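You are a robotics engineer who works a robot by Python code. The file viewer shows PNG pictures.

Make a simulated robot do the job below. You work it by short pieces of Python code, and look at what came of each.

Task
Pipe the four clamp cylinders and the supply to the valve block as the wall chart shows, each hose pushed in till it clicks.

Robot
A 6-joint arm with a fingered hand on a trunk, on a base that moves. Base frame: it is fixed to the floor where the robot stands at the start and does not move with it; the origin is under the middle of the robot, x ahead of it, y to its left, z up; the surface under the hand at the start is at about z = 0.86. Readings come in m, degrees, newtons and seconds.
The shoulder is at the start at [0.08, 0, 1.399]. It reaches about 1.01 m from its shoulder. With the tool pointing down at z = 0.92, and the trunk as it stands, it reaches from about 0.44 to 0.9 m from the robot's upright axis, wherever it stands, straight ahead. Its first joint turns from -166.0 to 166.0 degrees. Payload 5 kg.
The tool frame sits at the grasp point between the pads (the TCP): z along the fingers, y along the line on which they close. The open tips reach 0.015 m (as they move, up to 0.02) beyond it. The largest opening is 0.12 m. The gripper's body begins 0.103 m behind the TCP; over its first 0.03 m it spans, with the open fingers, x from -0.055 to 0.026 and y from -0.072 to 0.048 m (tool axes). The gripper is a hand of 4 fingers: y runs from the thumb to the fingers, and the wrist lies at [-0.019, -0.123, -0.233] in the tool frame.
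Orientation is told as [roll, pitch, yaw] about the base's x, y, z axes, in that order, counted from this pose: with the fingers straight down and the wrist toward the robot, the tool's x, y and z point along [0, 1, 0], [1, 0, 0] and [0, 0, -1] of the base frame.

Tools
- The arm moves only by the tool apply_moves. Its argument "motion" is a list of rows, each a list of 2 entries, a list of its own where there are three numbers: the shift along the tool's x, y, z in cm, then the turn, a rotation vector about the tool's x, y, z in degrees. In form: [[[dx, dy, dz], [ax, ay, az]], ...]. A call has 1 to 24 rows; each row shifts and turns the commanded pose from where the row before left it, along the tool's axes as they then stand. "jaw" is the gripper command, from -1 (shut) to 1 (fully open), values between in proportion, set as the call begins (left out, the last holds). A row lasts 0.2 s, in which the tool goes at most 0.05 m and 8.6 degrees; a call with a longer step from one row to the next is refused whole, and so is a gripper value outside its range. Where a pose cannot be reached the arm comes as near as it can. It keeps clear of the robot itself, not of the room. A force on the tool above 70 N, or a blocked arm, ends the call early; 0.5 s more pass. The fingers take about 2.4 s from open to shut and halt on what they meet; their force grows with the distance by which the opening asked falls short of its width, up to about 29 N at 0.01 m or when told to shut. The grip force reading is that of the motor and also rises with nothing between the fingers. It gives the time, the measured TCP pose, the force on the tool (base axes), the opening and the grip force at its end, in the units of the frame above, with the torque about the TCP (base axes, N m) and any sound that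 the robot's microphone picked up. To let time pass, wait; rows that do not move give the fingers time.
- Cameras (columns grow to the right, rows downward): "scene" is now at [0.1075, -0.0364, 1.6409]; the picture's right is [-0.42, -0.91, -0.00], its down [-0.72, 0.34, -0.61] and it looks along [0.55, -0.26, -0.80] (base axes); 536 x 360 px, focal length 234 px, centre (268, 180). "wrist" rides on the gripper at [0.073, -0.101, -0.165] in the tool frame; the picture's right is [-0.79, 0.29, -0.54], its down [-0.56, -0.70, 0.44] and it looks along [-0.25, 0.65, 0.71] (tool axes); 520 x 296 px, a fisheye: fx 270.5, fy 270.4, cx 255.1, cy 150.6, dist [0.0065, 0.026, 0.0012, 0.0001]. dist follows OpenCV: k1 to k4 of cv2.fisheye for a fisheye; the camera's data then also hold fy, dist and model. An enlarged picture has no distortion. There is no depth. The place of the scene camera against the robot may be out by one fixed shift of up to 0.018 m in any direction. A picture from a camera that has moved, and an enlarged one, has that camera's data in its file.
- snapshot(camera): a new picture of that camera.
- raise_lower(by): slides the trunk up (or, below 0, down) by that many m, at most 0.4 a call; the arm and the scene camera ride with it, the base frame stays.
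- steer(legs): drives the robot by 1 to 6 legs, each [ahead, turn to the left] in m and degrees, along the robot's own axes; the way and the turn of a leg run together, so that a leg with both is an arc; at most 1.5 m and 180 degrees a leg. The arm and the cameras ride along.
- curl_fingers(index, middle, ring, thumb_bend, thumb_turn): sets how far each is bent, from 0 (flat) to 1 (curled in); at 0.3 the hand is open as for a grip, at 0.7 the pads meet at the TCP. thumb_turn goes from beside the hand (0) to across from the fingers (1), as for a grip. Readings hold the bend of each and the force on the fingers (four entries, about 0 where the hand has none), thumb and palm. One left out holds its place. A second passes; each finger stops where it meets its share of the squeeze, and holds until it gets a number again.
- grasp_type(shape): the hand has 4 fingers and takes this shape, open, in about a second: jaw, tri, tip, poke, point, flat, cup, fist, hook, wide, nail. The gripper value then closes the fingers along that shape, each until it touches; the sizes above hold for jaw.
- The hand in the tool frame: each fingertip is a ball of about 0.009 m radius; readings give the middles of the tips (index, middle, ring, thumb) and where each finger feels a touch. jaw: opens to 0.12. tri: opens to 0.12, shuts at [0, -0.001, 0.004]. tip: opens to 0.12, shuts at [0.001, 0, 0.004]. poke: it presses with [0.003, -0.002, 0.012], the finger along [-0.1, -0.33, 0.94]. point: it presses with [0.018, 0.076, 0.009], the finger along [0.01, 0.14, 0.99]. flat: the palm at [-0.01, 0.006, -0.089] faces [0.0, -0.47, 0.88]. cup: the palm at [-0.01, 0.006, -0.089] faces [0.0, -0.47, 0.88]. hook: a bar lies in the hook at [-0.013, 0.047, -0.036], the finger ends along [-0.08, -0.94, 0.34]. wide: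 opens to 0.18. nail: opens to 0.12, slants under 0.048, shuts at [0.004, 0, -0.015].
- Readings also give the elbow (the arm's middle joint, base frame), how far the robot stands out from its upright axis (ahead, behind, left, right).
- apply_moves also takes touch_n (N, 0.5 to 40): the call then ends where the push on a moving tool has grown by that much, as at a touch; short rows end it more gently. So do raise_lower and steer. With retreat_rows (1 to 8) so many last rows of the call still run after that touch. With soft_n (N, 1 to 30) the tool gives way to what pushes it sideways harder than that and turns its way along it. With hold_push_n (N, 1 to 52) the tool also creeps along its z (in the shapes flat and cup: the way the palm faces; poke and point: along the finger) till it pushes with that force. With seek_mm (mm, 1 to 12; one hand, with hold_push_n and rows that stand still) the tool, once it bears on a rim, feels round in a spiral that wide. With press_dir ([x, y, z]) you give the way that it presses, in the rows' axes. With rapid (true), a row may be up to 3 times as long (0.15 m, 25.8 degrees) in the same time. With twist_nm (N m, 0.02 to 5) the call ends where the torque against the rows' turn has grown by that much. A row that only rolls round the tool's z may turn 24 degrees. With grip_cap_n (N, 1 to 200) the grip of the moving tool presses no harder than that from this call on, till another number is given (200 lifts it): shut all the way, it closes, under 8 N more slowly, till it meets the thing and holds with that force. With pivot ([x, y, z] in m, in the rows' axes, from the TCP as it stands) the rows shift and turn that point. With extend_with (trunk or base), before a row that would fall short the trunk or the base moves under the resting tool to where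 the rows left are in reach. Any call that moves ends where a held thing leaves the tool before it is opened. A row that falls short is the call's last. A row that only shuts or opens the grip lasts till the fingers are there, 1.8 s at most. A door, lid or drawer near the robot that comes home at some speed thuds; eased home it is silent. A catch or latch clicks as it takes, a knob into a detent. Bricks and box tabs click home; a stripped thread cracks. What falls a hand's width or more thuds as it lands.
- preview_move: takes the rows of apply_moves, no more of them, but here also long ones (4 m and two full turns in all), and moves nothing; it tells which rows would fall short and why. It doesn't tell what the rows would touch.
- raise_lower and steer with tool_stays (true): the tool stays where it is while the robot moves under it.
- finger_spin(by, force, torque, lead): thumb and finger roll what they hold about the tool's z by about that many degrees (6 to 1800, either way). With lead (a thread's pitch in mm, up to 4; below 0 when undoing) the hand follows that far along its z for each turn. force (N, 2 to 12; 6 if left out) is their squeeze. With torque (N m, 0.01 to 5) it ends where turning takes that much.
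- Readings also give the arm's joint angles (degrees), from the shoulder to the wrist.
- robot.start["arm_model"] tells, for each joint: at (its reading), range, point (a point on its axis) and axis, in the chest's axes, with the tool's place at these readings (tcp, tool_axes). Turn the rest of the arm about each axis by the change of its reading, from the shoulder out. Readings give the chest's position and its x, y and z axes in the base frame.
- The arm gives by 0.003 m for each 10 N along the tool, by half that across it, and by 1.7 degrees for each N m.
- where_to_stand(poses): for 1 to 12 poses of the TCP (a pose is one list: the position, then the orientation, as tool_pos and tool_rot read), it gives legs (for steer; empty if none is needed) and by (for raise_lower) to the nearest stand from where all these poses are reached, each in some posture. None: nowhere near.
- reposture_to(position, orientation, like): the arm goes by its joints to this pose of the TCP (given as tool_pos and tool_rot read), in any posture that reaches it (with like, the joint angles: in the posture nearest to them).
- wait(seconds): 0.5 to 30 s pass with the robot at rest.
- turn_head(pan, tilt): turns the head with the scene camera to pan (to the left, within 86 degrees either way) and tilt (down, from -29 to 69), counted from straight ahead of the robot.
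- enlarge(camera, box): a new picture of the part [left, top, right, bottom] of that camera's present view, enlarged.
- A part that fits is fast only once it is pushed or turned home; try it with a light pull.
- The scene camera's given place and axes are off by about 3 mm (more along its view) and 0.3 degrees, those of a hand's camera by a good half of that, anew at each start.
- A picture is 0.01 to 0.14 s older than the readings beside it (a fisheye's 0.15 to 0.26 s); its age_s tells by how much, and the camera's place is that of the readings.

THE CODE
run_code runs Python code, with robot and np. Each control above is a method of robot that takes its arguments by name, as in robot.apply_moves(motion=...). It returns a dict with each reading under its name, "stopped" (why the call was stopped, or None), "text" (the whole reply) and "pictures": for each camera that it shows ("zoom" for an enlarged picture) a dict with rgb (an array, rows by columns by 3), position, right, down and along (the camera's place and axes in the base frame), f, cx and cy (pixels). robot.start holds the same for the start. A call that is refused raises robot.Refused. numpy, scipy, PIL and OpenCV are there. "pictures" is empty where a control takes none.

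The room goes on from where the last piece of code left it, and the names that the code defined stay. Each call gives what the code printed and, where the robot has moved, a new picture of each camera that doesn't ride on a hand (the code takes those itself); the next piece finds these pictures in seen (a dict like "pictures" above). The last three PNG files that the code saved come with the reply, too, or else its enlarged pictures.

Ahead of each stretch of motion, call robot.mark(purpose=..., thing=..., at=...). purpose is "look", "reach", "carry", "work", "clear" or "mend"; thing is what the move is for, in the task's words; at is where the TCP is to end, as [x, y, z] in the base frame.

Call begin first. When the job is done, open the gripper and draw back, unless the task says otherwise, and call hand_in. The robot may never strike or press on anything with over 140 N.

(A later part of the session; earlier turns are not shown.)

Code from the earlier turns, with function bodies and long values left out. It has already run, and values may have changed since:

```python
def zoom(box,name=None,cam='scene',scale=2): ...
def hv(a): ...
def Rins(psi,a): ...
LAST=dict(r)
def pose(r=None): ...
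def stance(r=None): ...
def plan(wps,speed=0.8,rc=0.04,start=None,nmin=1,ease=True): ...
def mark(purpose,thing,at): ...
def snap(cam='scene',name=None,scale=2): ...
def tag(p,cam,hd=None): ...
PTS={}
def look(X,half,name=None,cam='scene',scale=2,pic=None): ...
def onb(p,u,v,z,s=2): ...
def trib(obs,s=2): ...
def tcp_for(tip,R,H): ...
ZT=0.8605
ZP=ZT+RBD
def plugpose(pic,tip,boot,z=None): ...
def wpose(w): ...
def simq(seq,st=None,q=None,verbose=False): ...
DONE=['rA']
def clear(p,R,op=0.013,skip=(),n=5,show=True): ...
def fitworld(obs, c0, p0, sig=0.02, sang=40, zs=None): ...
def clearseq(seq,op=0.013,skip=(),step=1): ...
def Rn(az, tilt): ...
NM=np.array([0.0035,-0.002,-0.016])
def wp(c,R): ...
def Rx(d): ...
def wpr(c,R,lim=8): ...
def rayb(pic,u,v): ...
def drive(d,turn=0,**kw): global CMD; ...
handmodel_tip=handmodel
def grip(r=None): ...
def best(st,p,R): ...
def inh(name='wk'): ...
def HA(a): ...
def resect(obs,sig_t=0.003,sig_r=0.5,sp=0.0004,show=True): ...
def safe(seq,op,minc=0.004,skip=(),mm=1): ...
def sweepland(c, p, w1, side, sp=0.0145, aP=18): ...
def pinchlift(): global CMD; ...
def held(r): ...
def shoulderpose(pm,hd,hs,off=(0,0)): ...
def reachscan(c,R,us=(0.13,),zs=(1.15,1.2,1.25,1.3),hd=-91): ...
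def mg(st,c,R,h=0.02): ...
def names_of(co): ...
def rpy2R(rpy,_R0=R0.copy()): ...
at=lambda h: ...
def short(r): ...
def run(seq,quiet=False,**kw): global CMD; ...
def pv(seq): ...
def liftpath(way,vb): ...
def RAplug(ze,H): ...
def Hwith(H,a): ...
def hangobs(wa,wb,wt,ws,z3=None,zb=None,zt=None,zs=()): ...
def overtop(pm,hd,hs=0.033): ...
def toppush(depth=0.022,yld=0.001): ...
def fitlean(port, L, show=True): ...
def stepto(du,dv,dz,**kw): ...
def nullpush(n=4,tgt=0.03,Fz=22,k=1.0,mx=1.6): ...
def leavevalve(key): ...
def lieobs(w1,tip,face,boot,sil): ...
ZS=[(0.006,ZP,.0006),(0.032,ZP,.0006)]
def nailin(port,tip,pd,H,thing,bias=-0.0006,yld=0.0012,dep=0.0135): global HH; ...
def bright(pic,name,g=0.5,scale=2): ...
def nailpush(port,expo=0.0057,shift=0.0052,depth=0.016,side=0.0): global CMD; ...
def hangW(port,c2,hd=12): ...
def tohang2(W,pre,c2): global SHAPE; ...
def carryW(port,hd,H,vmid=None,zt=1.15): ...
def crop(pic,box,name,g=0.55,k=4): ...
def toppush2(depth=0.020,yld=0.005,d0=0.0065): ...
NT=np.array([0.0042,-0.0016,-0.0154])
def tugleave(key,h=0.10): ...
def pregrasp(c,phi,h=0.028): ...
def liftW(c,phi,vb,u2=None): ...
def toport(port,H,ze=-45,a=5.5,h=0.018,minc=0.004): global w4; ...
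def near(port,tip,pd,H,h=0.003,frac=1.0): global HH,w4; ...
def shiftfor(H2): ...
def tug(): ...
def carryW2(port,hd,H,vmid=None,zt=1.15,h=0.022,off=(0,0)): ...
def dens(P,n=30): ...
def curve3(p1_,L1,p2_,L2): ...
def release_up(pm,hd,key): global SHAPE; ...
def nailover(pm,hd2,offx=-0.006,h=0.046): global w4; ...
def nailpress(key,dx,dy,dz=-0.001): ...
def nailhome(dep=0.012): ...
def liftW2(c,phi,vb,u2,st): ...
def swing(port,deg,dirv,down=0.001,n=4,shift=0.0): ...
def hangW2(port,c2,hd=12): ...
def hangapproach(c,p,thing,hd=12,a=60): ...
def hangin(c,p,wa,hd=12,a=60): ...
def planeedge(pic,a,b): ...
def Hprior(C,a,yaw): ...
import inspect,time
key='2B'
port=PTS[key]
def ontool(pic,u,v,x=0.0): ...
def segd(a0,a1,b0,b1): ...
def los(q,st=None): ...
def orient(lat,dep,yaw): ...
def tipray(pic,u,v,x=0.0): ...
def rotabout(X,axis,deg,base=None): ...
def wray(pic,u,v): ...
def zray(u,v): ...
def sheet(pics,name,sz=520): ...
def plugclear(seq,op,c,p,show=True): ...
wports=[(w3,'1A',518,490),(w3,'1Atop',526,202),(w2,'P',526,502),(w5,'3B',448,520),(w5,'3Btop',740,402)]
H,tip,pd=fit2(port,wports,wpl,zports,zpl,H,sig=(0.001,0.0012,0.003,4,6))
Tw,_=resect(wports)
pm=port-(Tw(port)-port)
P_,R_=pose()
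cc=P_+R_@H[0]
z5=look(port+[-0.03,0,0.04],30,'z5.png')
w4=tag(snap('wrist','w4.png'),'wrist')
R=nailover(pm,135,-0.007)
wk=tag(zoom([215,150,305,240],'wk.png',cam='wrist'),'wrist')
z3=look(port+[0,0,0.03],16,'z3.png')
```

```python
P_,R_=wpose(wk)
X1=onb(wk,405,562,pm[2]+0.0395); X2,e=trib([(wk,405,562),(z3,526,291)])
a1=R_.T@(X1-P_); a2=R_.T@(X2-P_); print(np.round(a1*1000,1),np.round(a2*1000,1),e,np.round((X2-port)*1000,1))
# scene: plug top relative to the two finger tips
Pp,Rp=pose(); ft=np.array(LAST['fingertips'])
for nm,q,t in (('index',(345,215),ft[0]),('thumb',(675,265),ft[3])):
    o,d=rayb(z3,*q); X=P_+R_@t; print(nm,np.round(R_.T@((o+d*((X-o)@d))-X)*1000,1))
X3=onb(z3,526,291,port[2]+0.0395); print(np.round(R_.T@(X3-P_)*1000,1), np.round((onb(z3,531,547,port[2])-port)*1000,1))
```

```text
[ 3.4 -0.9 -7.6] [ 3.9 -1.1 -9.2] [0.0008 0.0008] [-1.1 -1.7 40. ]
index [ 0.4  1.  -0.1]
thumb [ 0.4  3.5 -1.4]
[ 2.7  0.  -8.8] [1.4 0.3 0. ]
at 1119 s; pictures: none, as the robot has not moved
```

```python
am=(a1+a2)/2
r=nailpress(key,am[0]-0.0045,am[1]+0.0018,-0.001); time.sleep(0.2)
z3=look(port+[0,0,0.03],16,'z3.png'); wk=tag(zoom([215,150,305,240],'wk.png',cam='wrist'),'wrist')
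```

```text
t 1120.7 open 0.0 ff 0.0 0.0 0.0 palm 0.0 grip 0.1 | [  5.9   7.3 -14.6] | [  2.6 -13.4 -16.1]  []
[ 0.  -0.2  0.4]
  t 1122.2 open 0.0 ff 0.1 0.0 0.1 palm 0.1 grip 10.0 | [  6.2   5.2 -15.9] | [  3.8 -11.8 -18.3]  []
[-0.8  0.3  9.6] descended 0.005900000000000016
at 1122 s; pictures: scene, z3.png, wk.png
```

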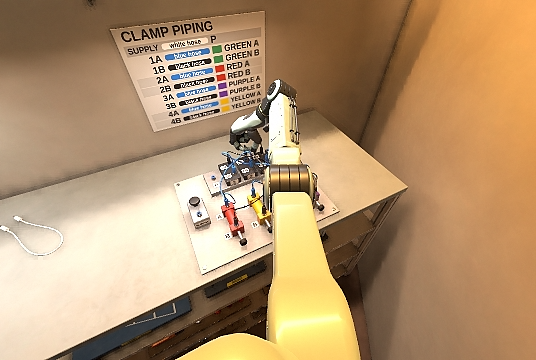

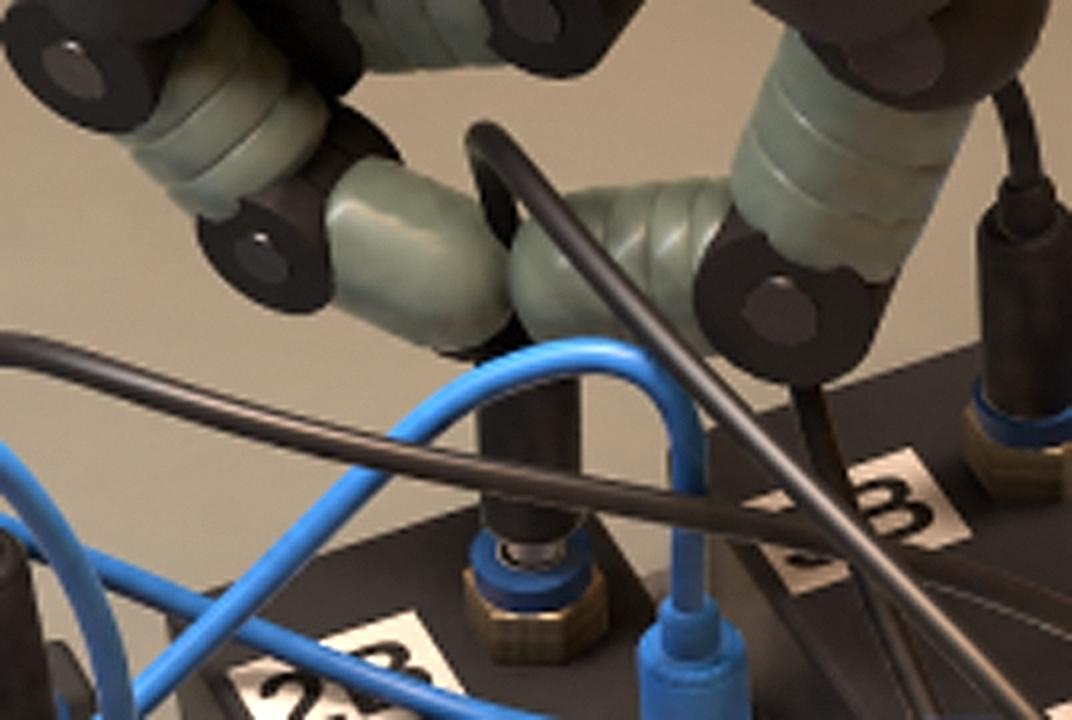

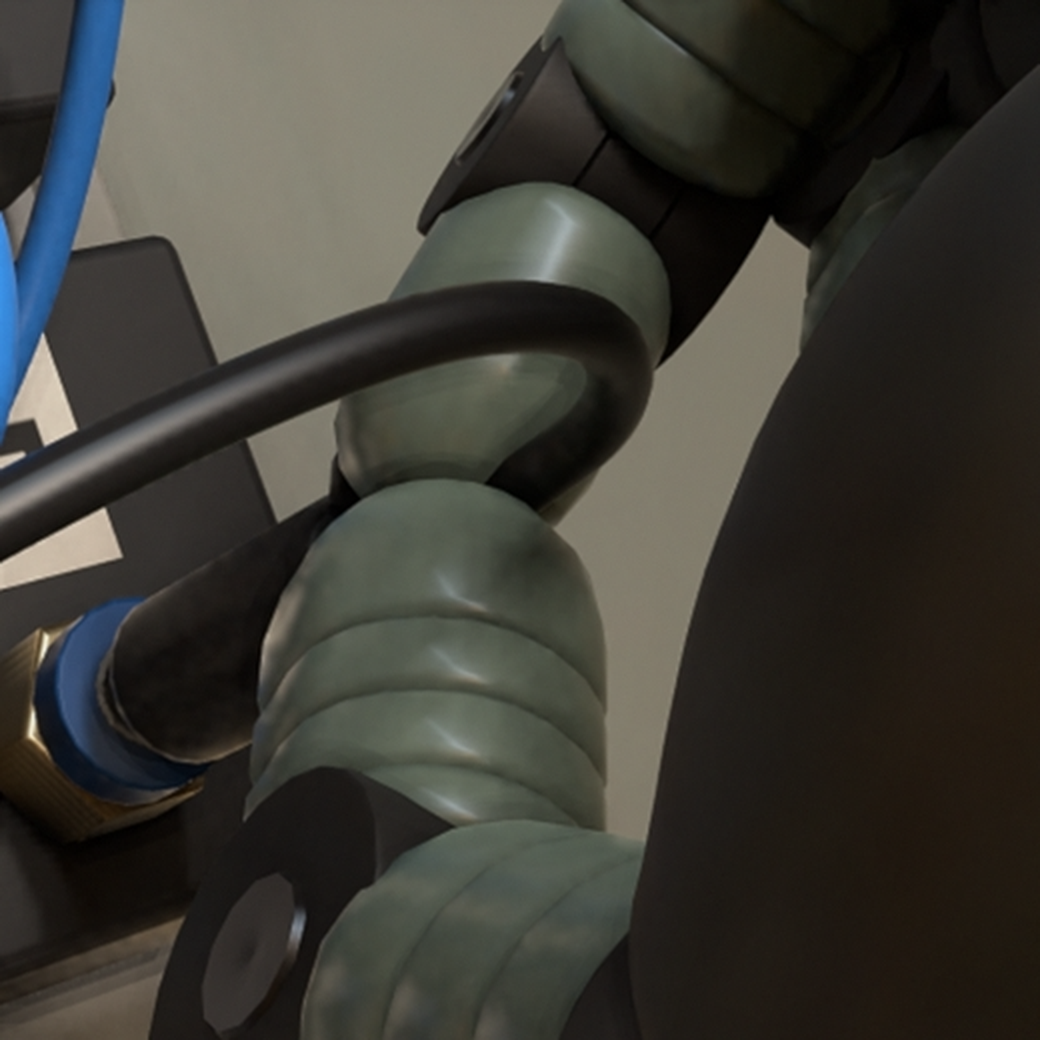

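```python
r=nailhome(); print([l for l in r['text'].split('\n') if 'sound' in l or 'heard' in l or 'click' in l]); time.sleep(0.2)
z3=look(port+[0,0,0.03],16,'z3.png'); wk=tag(zoom([215,150,305,240],'wk.png',cam='wrist'),'wrist')
```

```text
t 1123.7 open 1.8 ff 7.2 0.0 0.0 palm 0.1 grip 10.1 | [  6.7   6.2 -15.7] d [-0.4 -3.6  8.4] | [  4.2 -11.2 -17.3]  [('heard', 'snap')]
[ 0.1  1.8 16.6] descended 0.006900000000000017
['heard: snap']
at 1124 s; pictures: scene, z3.png, wk.png
```

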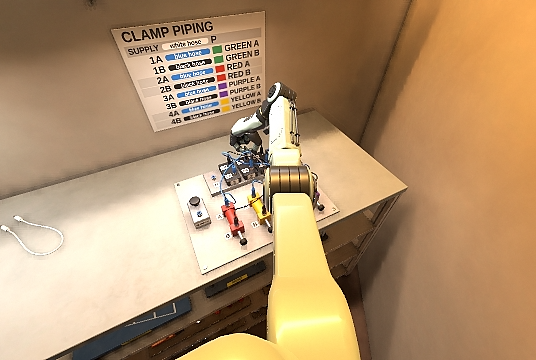

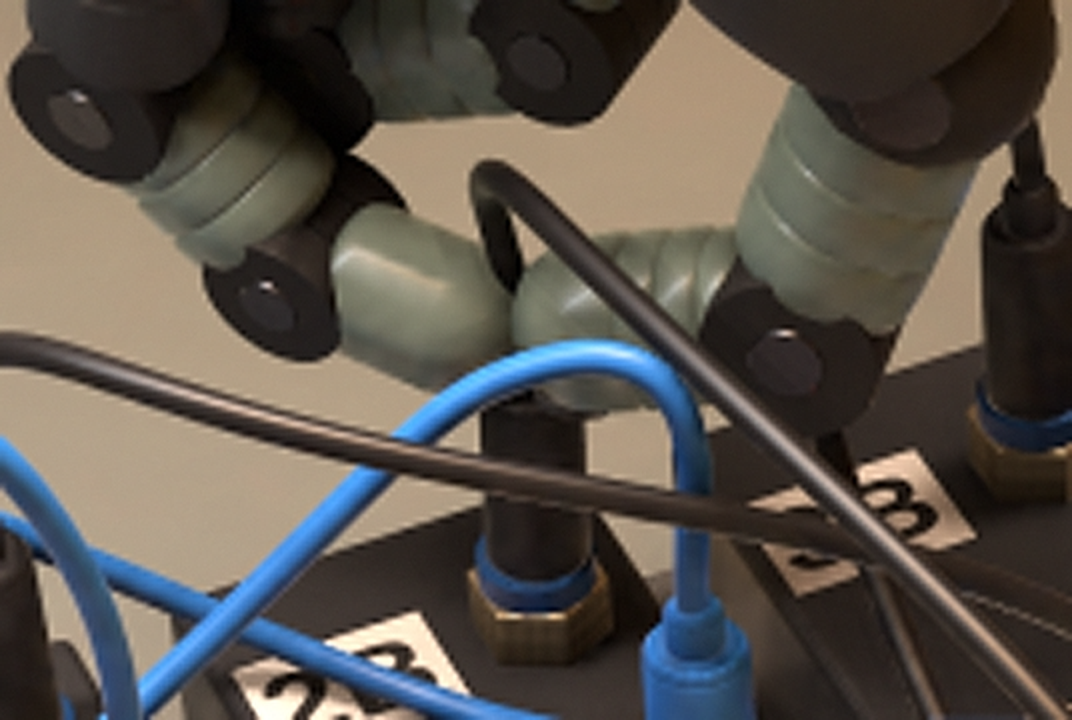

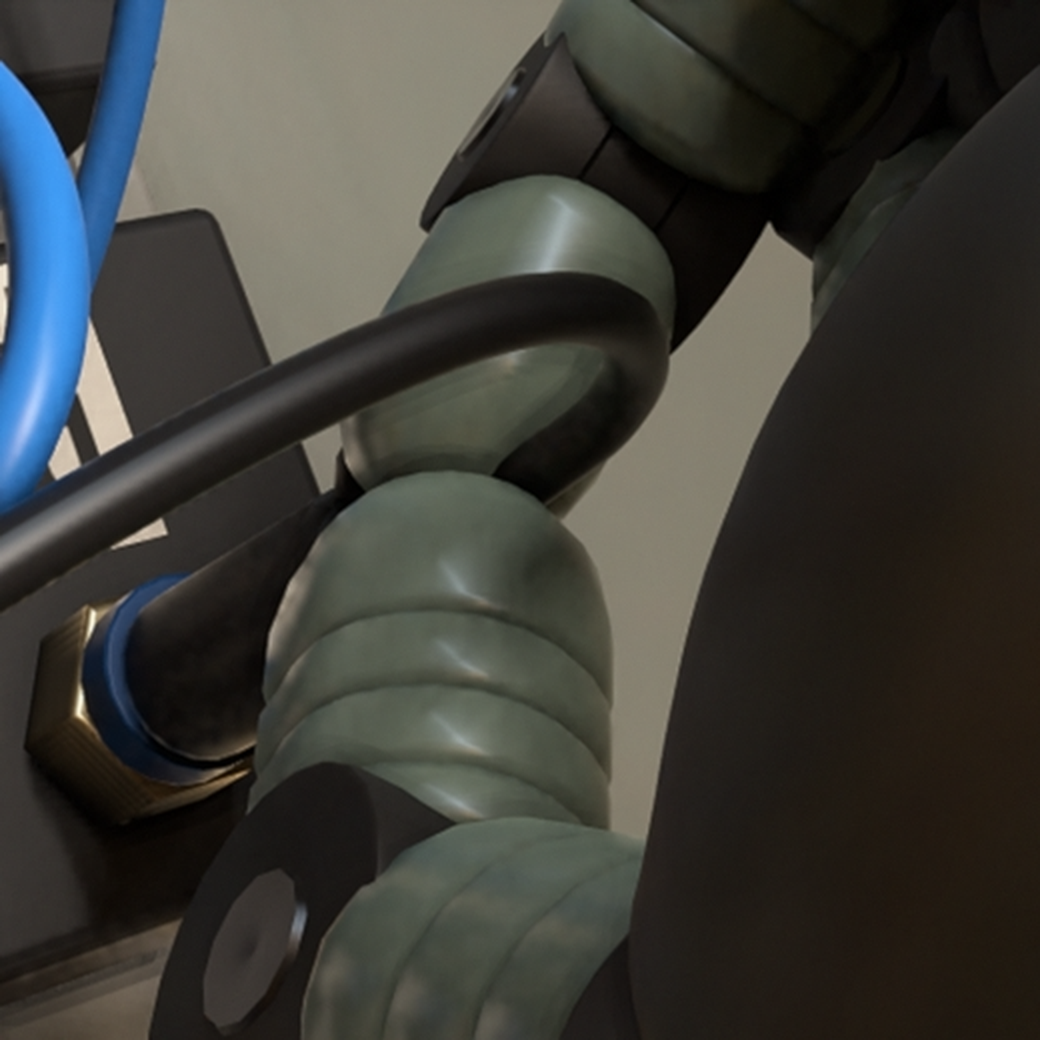

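```python
DONE.append(key)
p1,Rq=tugleave(key)
x_=Rq[:,0]*-0.007
seq=plan([(p1+x_+[0,0,0.03],Rq),(p1+x_+[0,0,0.11],Rq)],speed=0.5,rc=0.01); safe(seq,0.024,minc=0.002,skip=[('*','2Bplug')]); pv(seq)
r=run(seq); time.sleep(0.2)
z5=look([0.76,-0.62,0.93],50,'z5.png')
```

```text
pull [-0.3  2.   0.4]
  t 1126.7 open 25.7 ff 0.0 0.0 0.0 palm 0.1 grip 0.1 | [  4.2  21.4 -15. ] | [  2.4 -23.1 -15.4]  []
{'n': 6, 'margin': 18.6, 'err': 0.0, 'step': 2.7, 'elbowz': 1.157, 'wristz': 1.284, 'wall': 0.323, 'q': array([-63.8,  76. ,  33.2,  35.8, -96.4, -63.1])}
  min clearance 25 mm thumb-3Aplug at row 0 of 6
every row is in reach
t 1128.3 p [ 0.8547 -0.7148  1.0523] F [-0.3  0.1  0.1] grip 0.1 q [-63.7  75.9  33.6  35.7 -96.4 -63. ] stop: None []
  err mm [ 0.1 -2.5  0.1] deg 0.24
at 1128 s; pictures: scene, z5.png
```

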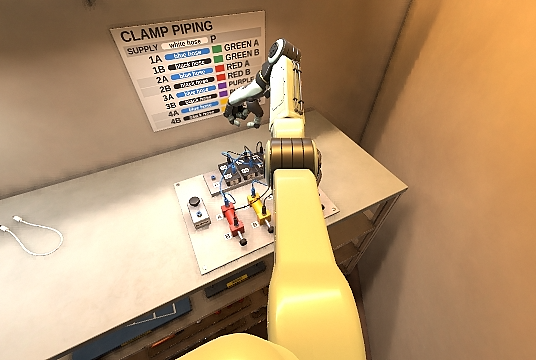

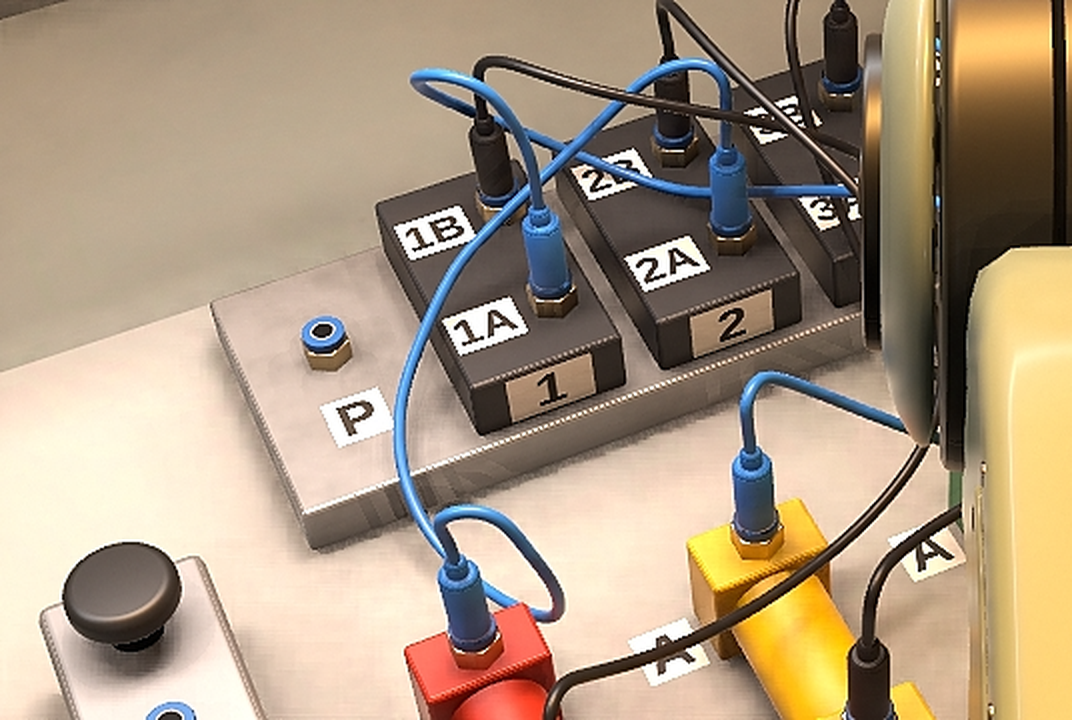

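```python
zw=look([0.87,0.03,0.865],45,'zw.png'); zs_=look(PTS['S']+[0.03,0,0],22,'zs.png'); print(PTS['S'],PTS['P'],[k for k in PTS], stance())
```

```text
[ 0.6798 -0.4766  0.9211] [ 0.8309 -0.5682  0.9009] ['1A', '1B', '2A', '2B', '3A', '3B', '4A', '4B', 'P', 'S', 'b4a_boot', 'b4a_tip', 'b4b_boot', 'b4b_tip', 'gA', 'gB', 'labA', 'labB', 'pA', 'pB', 'rA', 'rB', 'screwBL', 'screwFL', 'yA', 'yB', 'c_boot', 'c_tip', 'Stop', 'Ptop', '1Atop', '1Btop', '2Atop', '2Btop', '3Atop', '3Btop', '4Atop', '4Btop', 'rAtop', 'rBtop', 'yAtop', 'yBtop', 'gAtop', 'gBtop', 'pAtop', 'pBtop'] (np.float64(0.12980101432075852), np.float64(-0.40448924173740675), np.float64(-90.70379481033557), np.float64(1.2703))
at 1128 s; pictures: zw.png, zs.png
```

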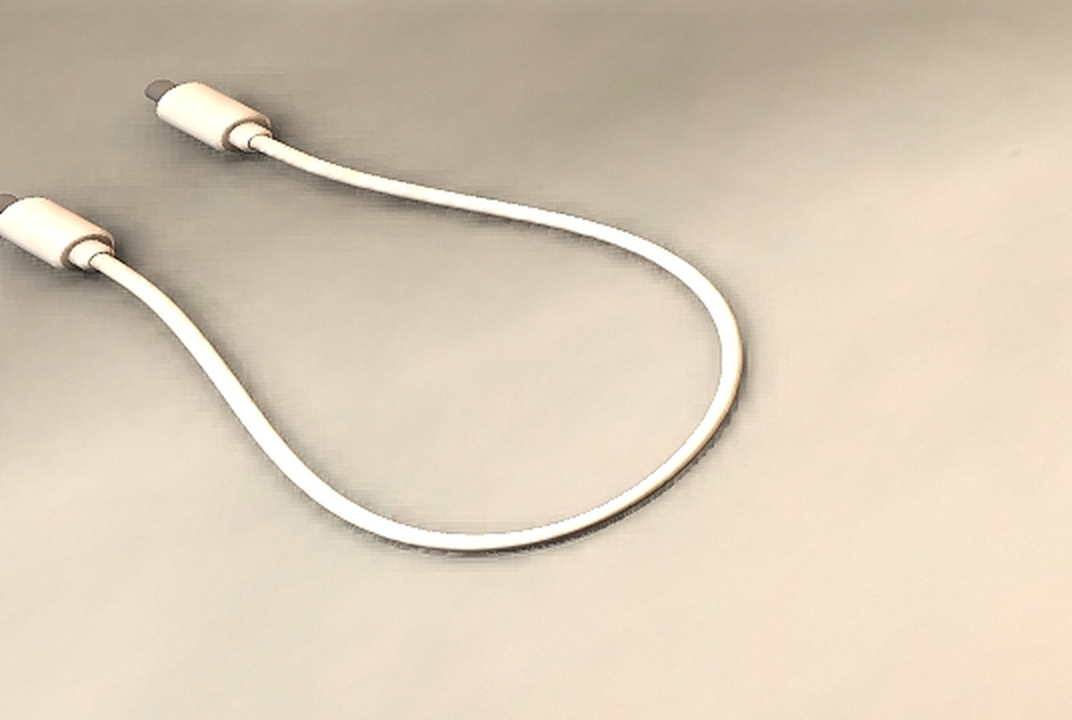

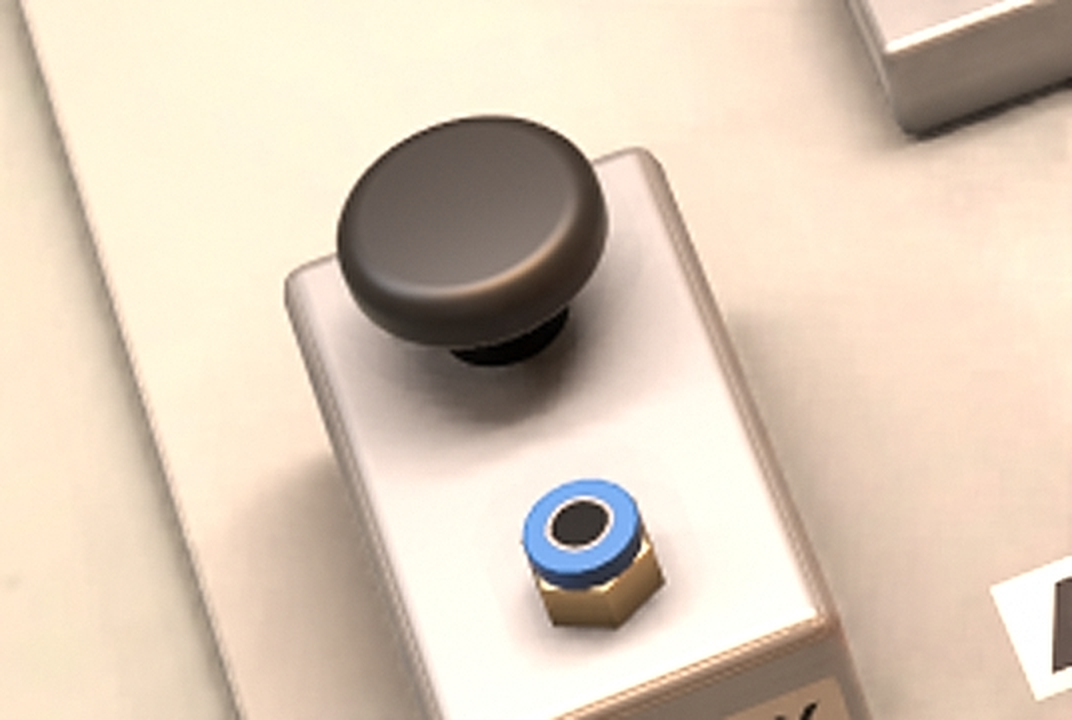

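```python
pts=[(97,260),(150,293),(200,352),(250,420),(305,480),(370,522),(460,543),(550,530),(630,497),(695,443),(730,380),(722,315),(680,267),(610,235),(520,213),(420,194),(330,170),(258,142)]
X=np.array([onb(zw,*q,ZT+0.002) for q in pts]); print('hose length',np.linalg.norm(np.diff(X,axis=0),axis=1).sum()); print(np.round(X[::2,:2],3).tolist())
cb,phib=plugpose(zw,(158,92),(256,141))
print(onb(zw,96,259,ZP))
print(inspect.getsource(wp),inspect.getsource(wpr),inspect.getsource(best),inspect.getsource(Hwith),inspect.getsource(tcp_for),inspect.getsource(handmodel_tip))
```

```text
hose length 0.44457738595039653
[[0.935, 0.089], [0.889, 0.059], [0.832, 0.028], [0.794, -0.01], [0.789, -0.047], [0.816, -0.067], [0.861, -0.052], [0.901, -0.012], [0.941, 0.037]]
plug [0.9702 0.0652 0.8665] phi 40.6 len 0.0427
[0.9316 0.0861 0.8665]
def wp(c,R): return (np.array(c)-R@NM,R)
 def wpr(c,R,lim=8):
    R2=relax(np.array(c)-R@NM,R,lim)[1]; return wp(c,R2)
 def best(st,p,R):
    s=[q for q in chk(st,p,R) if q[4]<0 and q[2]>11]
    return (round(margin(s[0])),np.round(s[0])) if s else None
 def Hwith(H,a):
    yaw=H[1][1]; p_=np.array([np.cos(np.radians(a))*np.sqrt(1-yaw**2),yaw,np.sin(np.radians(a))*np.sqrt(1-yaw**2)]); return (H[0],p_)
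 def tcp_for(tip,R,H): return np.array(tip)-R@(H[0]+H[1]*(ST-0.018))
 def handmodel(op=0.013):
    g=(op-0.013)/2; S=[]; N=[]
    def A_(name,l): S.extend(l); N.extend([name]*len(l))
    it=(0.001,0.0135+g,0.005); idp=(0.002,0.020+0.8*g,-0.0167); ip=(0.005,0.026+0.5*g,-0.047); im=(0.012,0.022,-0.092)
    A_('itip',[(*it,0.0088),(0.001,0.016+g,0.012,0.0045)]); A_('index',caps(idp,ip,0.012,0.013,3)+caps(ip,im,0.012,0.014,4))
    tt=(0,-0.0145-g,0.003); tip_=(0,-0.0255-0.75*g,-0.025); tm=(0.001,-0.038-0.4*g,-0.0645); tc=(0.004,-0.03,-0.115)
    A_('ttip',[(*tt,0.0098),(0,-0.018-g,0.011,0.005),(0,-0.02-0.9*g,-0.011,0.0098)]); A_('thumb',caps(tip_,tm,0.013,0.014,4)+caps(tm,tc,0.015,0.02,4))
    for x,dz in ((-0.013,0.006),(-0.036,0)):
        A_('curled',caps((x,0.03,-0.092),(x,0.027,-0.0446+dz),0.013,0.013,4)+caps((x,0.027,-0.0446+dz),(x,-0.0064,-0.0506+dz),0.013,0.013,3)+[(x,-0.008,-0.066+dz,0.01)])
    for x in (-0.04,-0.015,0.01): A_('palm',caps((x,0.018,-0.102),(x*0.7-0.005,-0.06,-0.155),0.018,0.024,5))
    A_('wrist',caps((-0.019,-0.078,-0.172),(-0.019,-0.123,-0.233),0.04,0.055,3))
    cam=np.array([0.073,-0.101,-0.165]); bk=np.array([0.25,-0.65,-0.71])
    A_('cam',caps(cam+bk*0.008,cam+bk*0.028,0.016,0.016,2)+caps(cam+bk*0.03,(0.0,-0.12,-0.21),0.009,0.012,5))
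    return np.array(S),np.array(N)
at 1128 s; pictures: none, as the robot has not moved
```

```python
c=np.array([0.944,0.094,ZP]); phi=45
for vb in (0.27,0.31,0.35):
    st=(0.135,vb,-90.0,1.27); tg=wp(c+[0,0,0.008],Rn(phi,-18)); print(vb,best(st,*tg),best(st,*wp(c+[0,0,0.028],Rn(phi,-18))))
    try:
        W=liftW2(c,phi,vb,0.78,st); seq=plan(W,speed=0.85,rc=0.05,start=tg); print(simq(seq,st,best(st,*tg)[1])); clearseq(seq[2:],0.008)
    except Exception as ex: print(ex)
port=PTS['S']; key='S'
for ze in (-45,-30):
  for a in (6,9):
    H=HA(a); R=RAplug(ze,H); t=tcp_for(port+[0,0,-0.008],R,H); print(ze,a,best((0.135,port[1]+0.42,-90,1.27),t,R)); clear(t,R,0.008); clear(t,R,0.02,n=3)
```

```text
0.27 (49, array([-84.,  48.,  57., -12., -66.,  46.])) (46, array([-84.,  48.,  60., -11., -69.,  45.]))
{'n': 34, 'margin': 7.5, 'err': 0.0, 'step': 9.5, 'elbowz': 1.026, 'wristz': 1.432, 'wall': 0.314, 'q': array([  -6.7,    8.8,  136.3,   76.3,  -90.2, -118.1])}
  min clearance 87 mm palm-shelf at row 11 of 32
0.31 (51, array([-80.,  49.,  55.,  -9., -64.,  42.])) (48, array([-80.,  49.,  57.,  -9., -67.,  42.]))
{'n': 34, 'margin': 8.1, 'err': 0.0, 'step': 9.4, 'elbowz': 1.033, 'wristz': 1.432, 'wall': 0.314, 'q': array([  -6.7,    8.8,  136.3,   76.3,  -90.2, -118.1])}
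  min clearance 87 mm palm-shelf at row 11 of 32
0.35 (50, array([-77.,  50.,  52.,  -7., -62.,  39.])) (50, array([-77.,  51.,  54.,  -7., -65.,  39.]))
{'n': 34, 'margin': 8.6, 'err': 0.0, 'step': 9.4, 'elbowz': 1.042, 'wristz': 1.432, 'wall': 0.314, 'q': array([  -6.7,    8.8,  136.3,   76.3,  -90.2, -118.1])}
  min clearance 86 mm palm-shelf at row 11 of 32
-45 6 (37, array([ -48.,    7.,  110.,   51.,  -45., -130.]))
  clear: ['cam-table 13', 'ttip-Sfit 14', 'itip-Sfit 15', 'cam-plate 16', 'itip-knob 18']
  clear: ['cam-table 13', 'ttip-Sfit 16', 'itip-knob 16']
-45 9 (36, array([ -48.,    8.,  111.,   48.,  -48., -125.]))
  clear: ['ttip-Sfit 14', 'itip-Sfit 15', 'itip-knob 18', 'index-knob 21', 'cam-table 21']
  clear: ['ttip-Sfit 16', 'itip-knob 16', 'itip-Sfit 17']
-30 6 (28, array([ -41.,   12.,  103.,   69.,  -62., -144.]))
  clear: ['cam-table 13', 'ttip-Sfit 14', 'itip-Sfit 15', 'cam-plate 20', 'itip-knob 22']
  clear: ['cam-table 13', 'ttip-Sfit 16', 'itip-Sfit 17']
-30 9 (32, array([ -42.,   13.,  104.,   66.,  -64., -140.]))
  clear: ['ttip-Sfit 14', 'itip-Sfit 15', 'itip-knob 22', 'cam-table 22', 'itip-supply 25']
  clear: ['ttip-Sfit 16', 'itip-Sfit 17', 'itip-knob 21']
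at 1128 s; pictures: none, as the robot has not moved
```

```python
mark('reach','white hose',c+[0,0,0.01])
drive(stance()[1]-0.29,0.7); time.sleep(0.2)
zw=look([0.955,0.075,0.866],20,'zw.png')
```

```text
stance [  0.135   0.296 -90.129   1.27 ] None t 1132.3
at 1132 s; pictures: scene, zw.png
```

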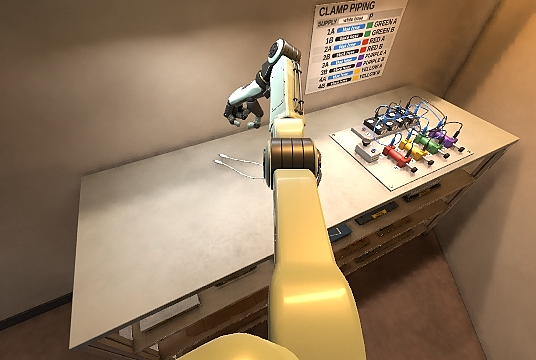

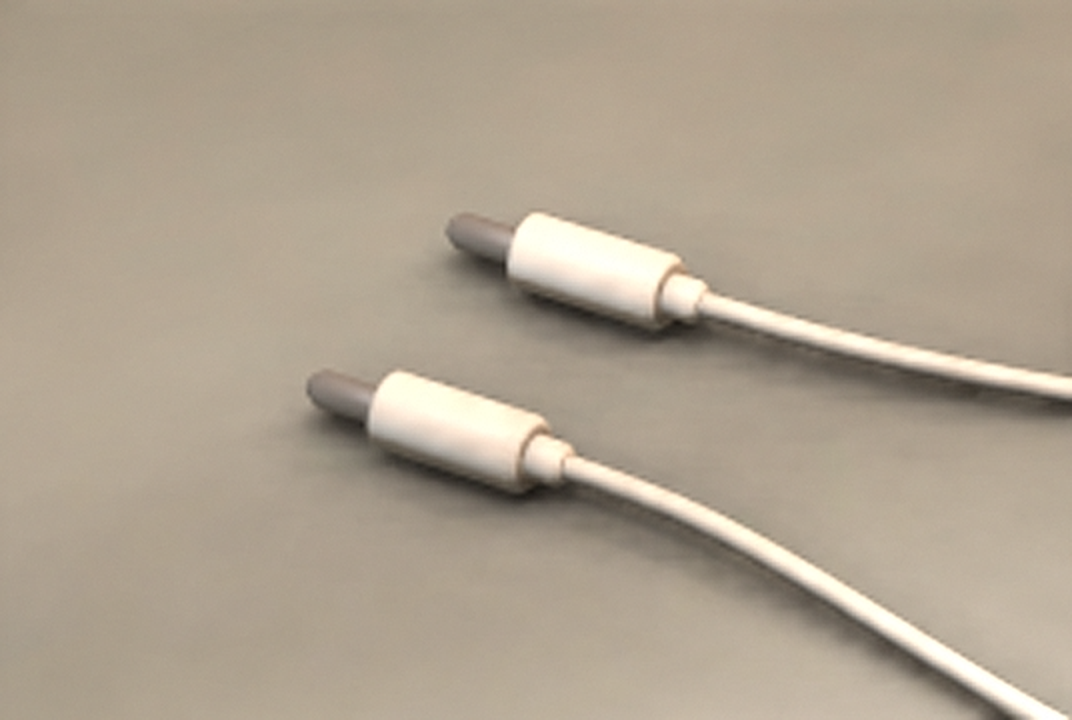

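```python
c,phi=plugpose(zw,(311,386),(566,464)); cb,phib=plugpose(zw,(450,229),(700,301)); print('twin offset',(cb-c)@hv(phi-90),(cb-c)@hv(phi))
mark('reach','white hose',c+[0,0,0.0])
w1=pregrasp(c,phi); crop(w1,[0,0,1040,1040],'w1.png',0.9,1)
```

```text
plug [0.944  0.0911 0.8665] phi 40.8 len 0.0458
plug [0.9705 0.0599 0.8665] phi 41.4 len 0.0455
twin offset 0.040939505118883744 -0.0004021025254287327
{'n': 18, 'margin': 18.5, 'err': 0.0, 'step': 8.0, 'elbowz': 1.026, 'wristz': 1.28, 'wall': 0.312, 'q': array([-82.3,  48.9,  58.2, -13.1, -68.6,  47.9])}
  min clearance 24 mm ttip-table at row 17 of 18
every row is in reach
t 1136.8 p [0.9465 0.0908 0.8803] F [-0.2  0.4  0.3] grip 0.1 q [-82.4  48.7  58.5 -13.  -68.6  48. ] stop: None []
  err mm [-0.1  0.1  2.1] deg 0.32
at 1137 s; pictures: scene, w1.png
```

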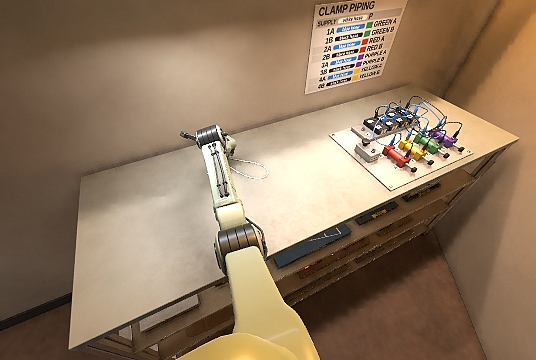

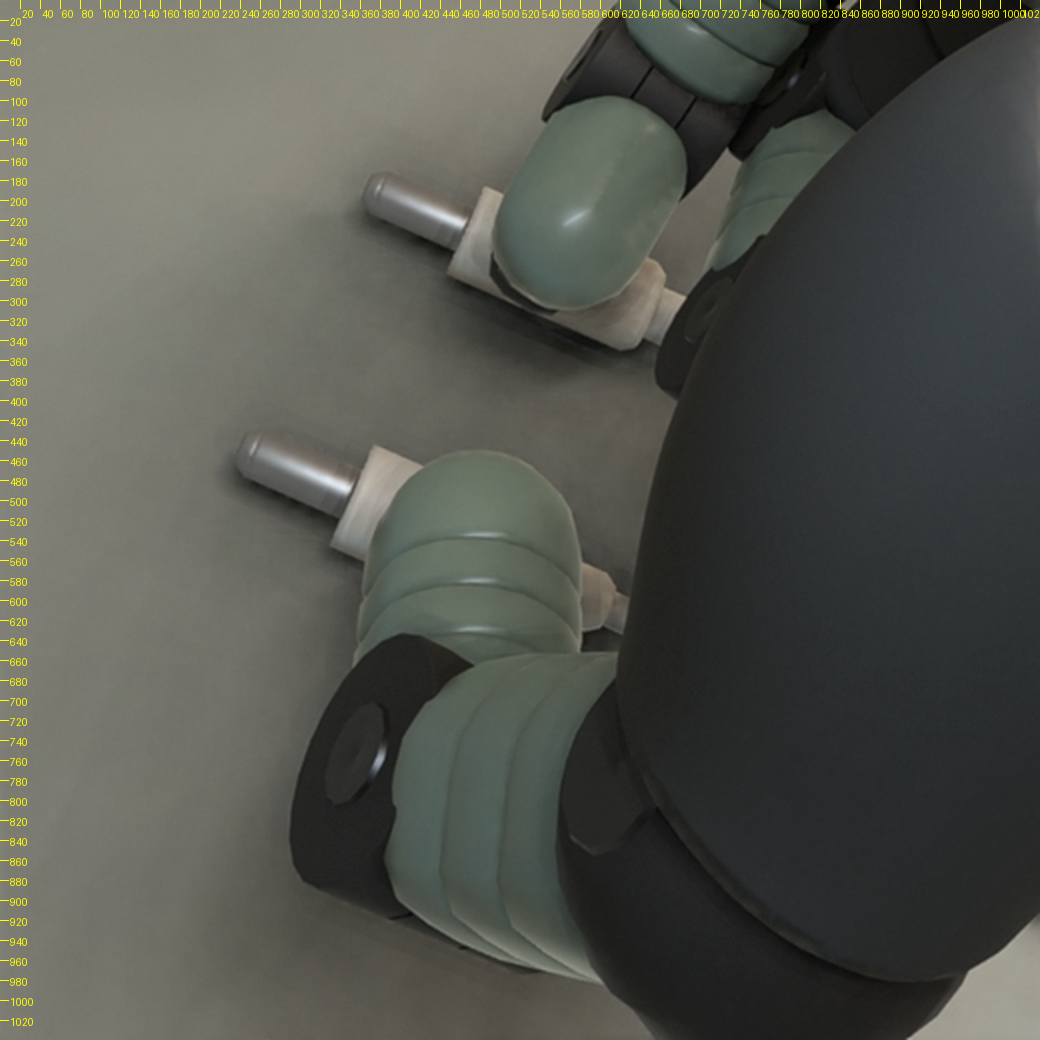

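```python
c,p=fitworld(lieobs(w1,(240,449),(352,496),(608,603),[(398,455),(350,555)]),c,hv(phi),0.01,10,zs=ZS)
r=sweepland(c,p,w1,-1)
wk=inh('wk0')
r=pinchlift(); print(held(r)); time.sleep(0.2); wk=inh()
```

```text
C [0.9399 0.0931 0.8664] p [ 0.7572  0.6532 -0.0043] az 40.8 el -0.2 sd mm [0.8 0.9 0.4] deg [1.  1.7] maxres 0.9
  tips [0.0041, 0.0199, -0.0144] [0.0031, -0.0211, -0.0162] ff [3.4, 0.0, 0.0, 0.1, 0.0, 0.1] touch [[-0.0005, 0.0429, -0.0152], None, None, None] open 0.0217 grip 0.0 F [-0.9  0.3  2.7] z 0.8736 0.8749 t 1138.1 None []
  tips [0.0041, 0.0199, -0.0144] [0.003, -0.0218, -0.0176] ff [0.3, 0.0, 0.0, 0.0, 1.0, 0.0] touch [None, None, None, [-0.0018, -0.0135, -0.0064]] open 0.0224 grip 0.1 F [0.2 1.1 1.1] z 0.8683 0.8712 t 1139.6 stopped in row 5: the force on the tool changed by as much as was asked; the commanded pose now lies on the row's line, as far along as the tool got []
  tips [0.005, 0.0092, -0.0145] [0.0029, -0.0158, -0.0167] ff [5.8, 0.0, 0.0, 0.0, 5.7, 0.0] touch [[0.003, 0.0052, -0.0115], None, None, [0.0013, -0.0077, -0.0131]] open 0.006 grip 6.4 F [-0.3  0.1  2.8] z 0.8702 0.8718 t 1141.5 None []
  t 1143.2 open 4.8 ff 4.0 0.0 4.2 palm 0.0 grip 3.8 | [  6.2   9.8 -13. ] d [-2.3 -5.6  0.5] | [  3.  -14.9 -16.9] d [0.  7.1 3.7]  []
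True
at 1143 s; pictures: scene, wk0.png, wk.png
```

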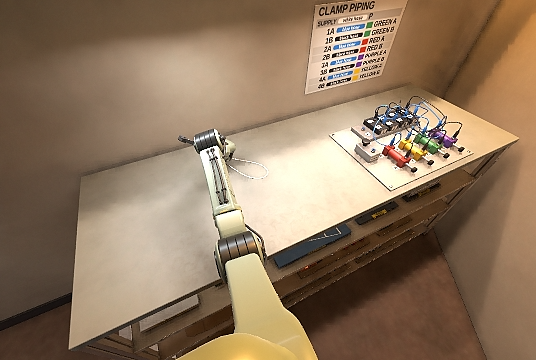

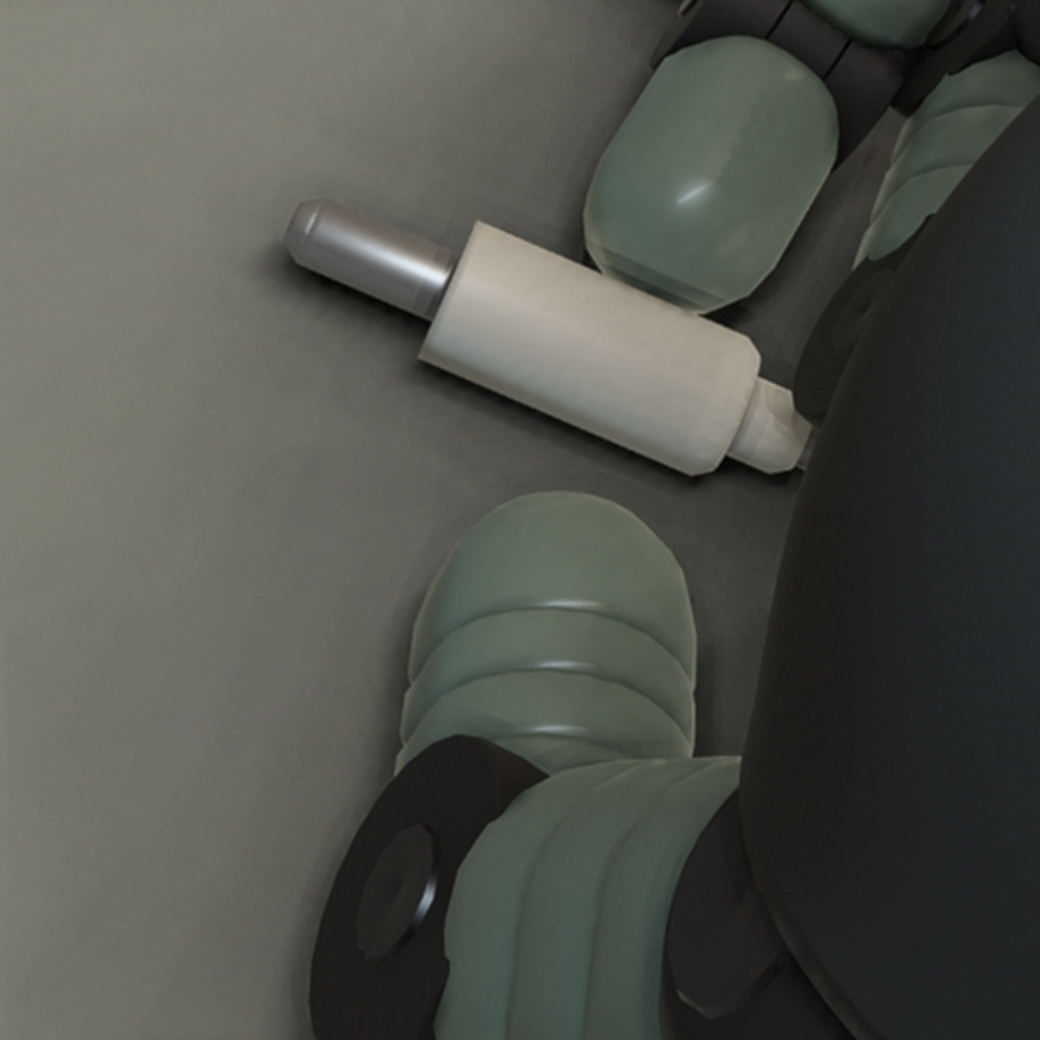

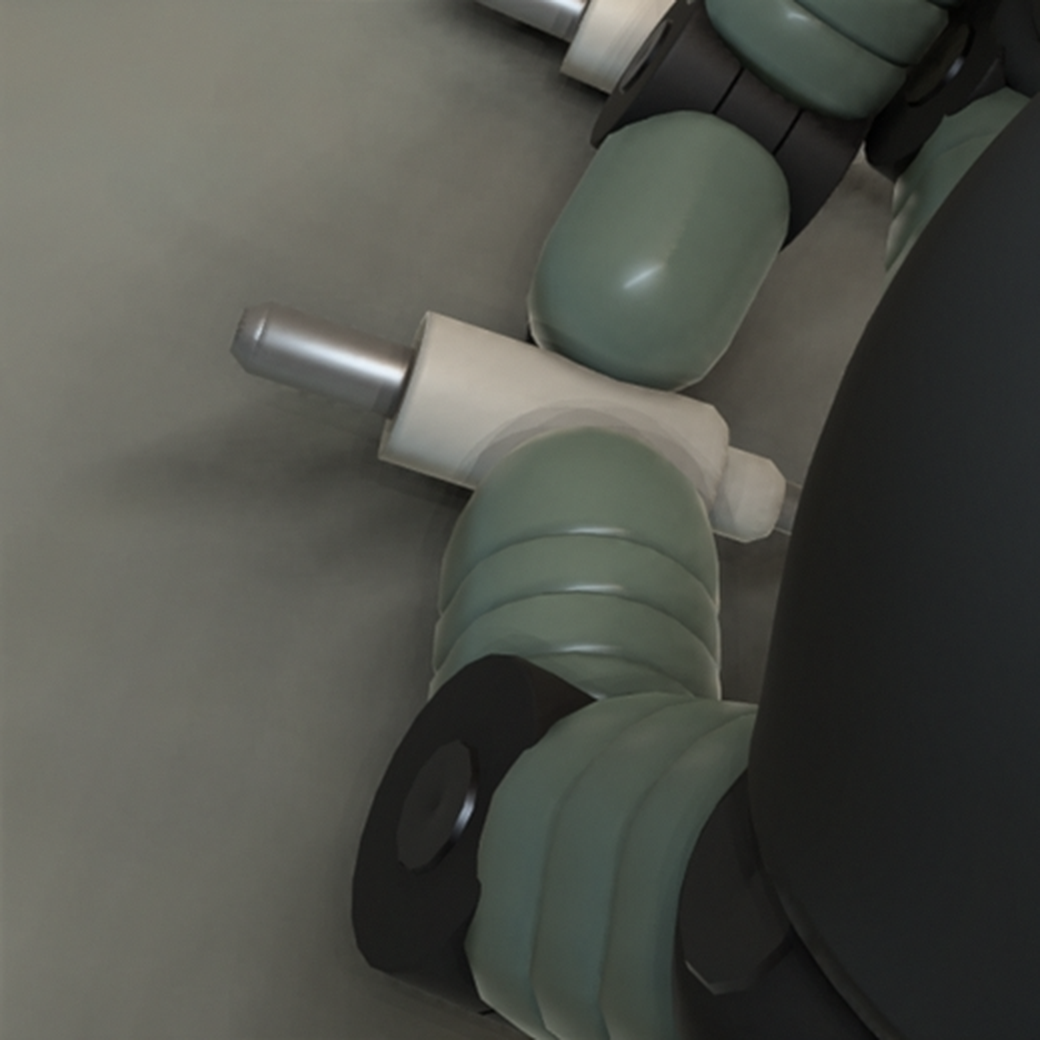

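```python
vb=stance()[1]; c_=pose()[0]+pose()[1]@NM
W=liftW2(np.array([c_[0],c_[1],ZP]),phi,vb,0.78,stance()); seq=plan(W,speed=0.85,rc=0.05); safe(seq[1:],0.008,minc=0.004); pv(seq)
mark('carry','white hose to the supply port',port+[0,0,0.04])
r=run(seq); grip(r)
if held(r):
    drive(vb-(port[1]+0.42)); grip()
time.sleep(0.2); wk=inh(); z5=look([0.43,-0.48,0.92],80,'z5.png')
```

```text
{'n': 33, 'margin': 7.5, 'err': 0.0, 'step': 9.4, 'elbowz': 1.03, 'wristz': 1.432, 'wall': 0.327, 'q': array([  -6.8,    8.8,  136.3,   76.3,  -90.2, -118.1])}
  min clearance 68 mm ttip-table at row 0 of 33
every row is in reach
t 1151.2 p [ 0.4235 -0.1697  1.0675] F [-0.1  0.5  0.2] grip 3.6 q [  -6.9    8.1  136.3   75.8  -89.8 -118.8] stop: None []
  err mm [ 0.   0.1 -3.2] deg 0.35
  t 1151.2 open 3.2 ff 3.6 0.0 3.8 palm 0.1 grip 3.6 | [  4.6   9.1 -13.8] d [-2.4 -6.3  4.8] | [  3.  -14.9 -16.9] d [-1.   6.4  7. ]  []
  stance [  0.134  -0.054 -90.247   1.27 ] None t 1153.8
  t 1153.8 open 3.2 ff 3.6 0.0 3.5 palm 0.0 grip 4.1 | [  5.7   8.7 -14.1] d [-4.2 -5.8  4.8] | [  3.  -14.9 -16.9] d [-1.3  6.8  5.8]  []
at 1154 s; pictures: scene, wk.png, z5.png
```

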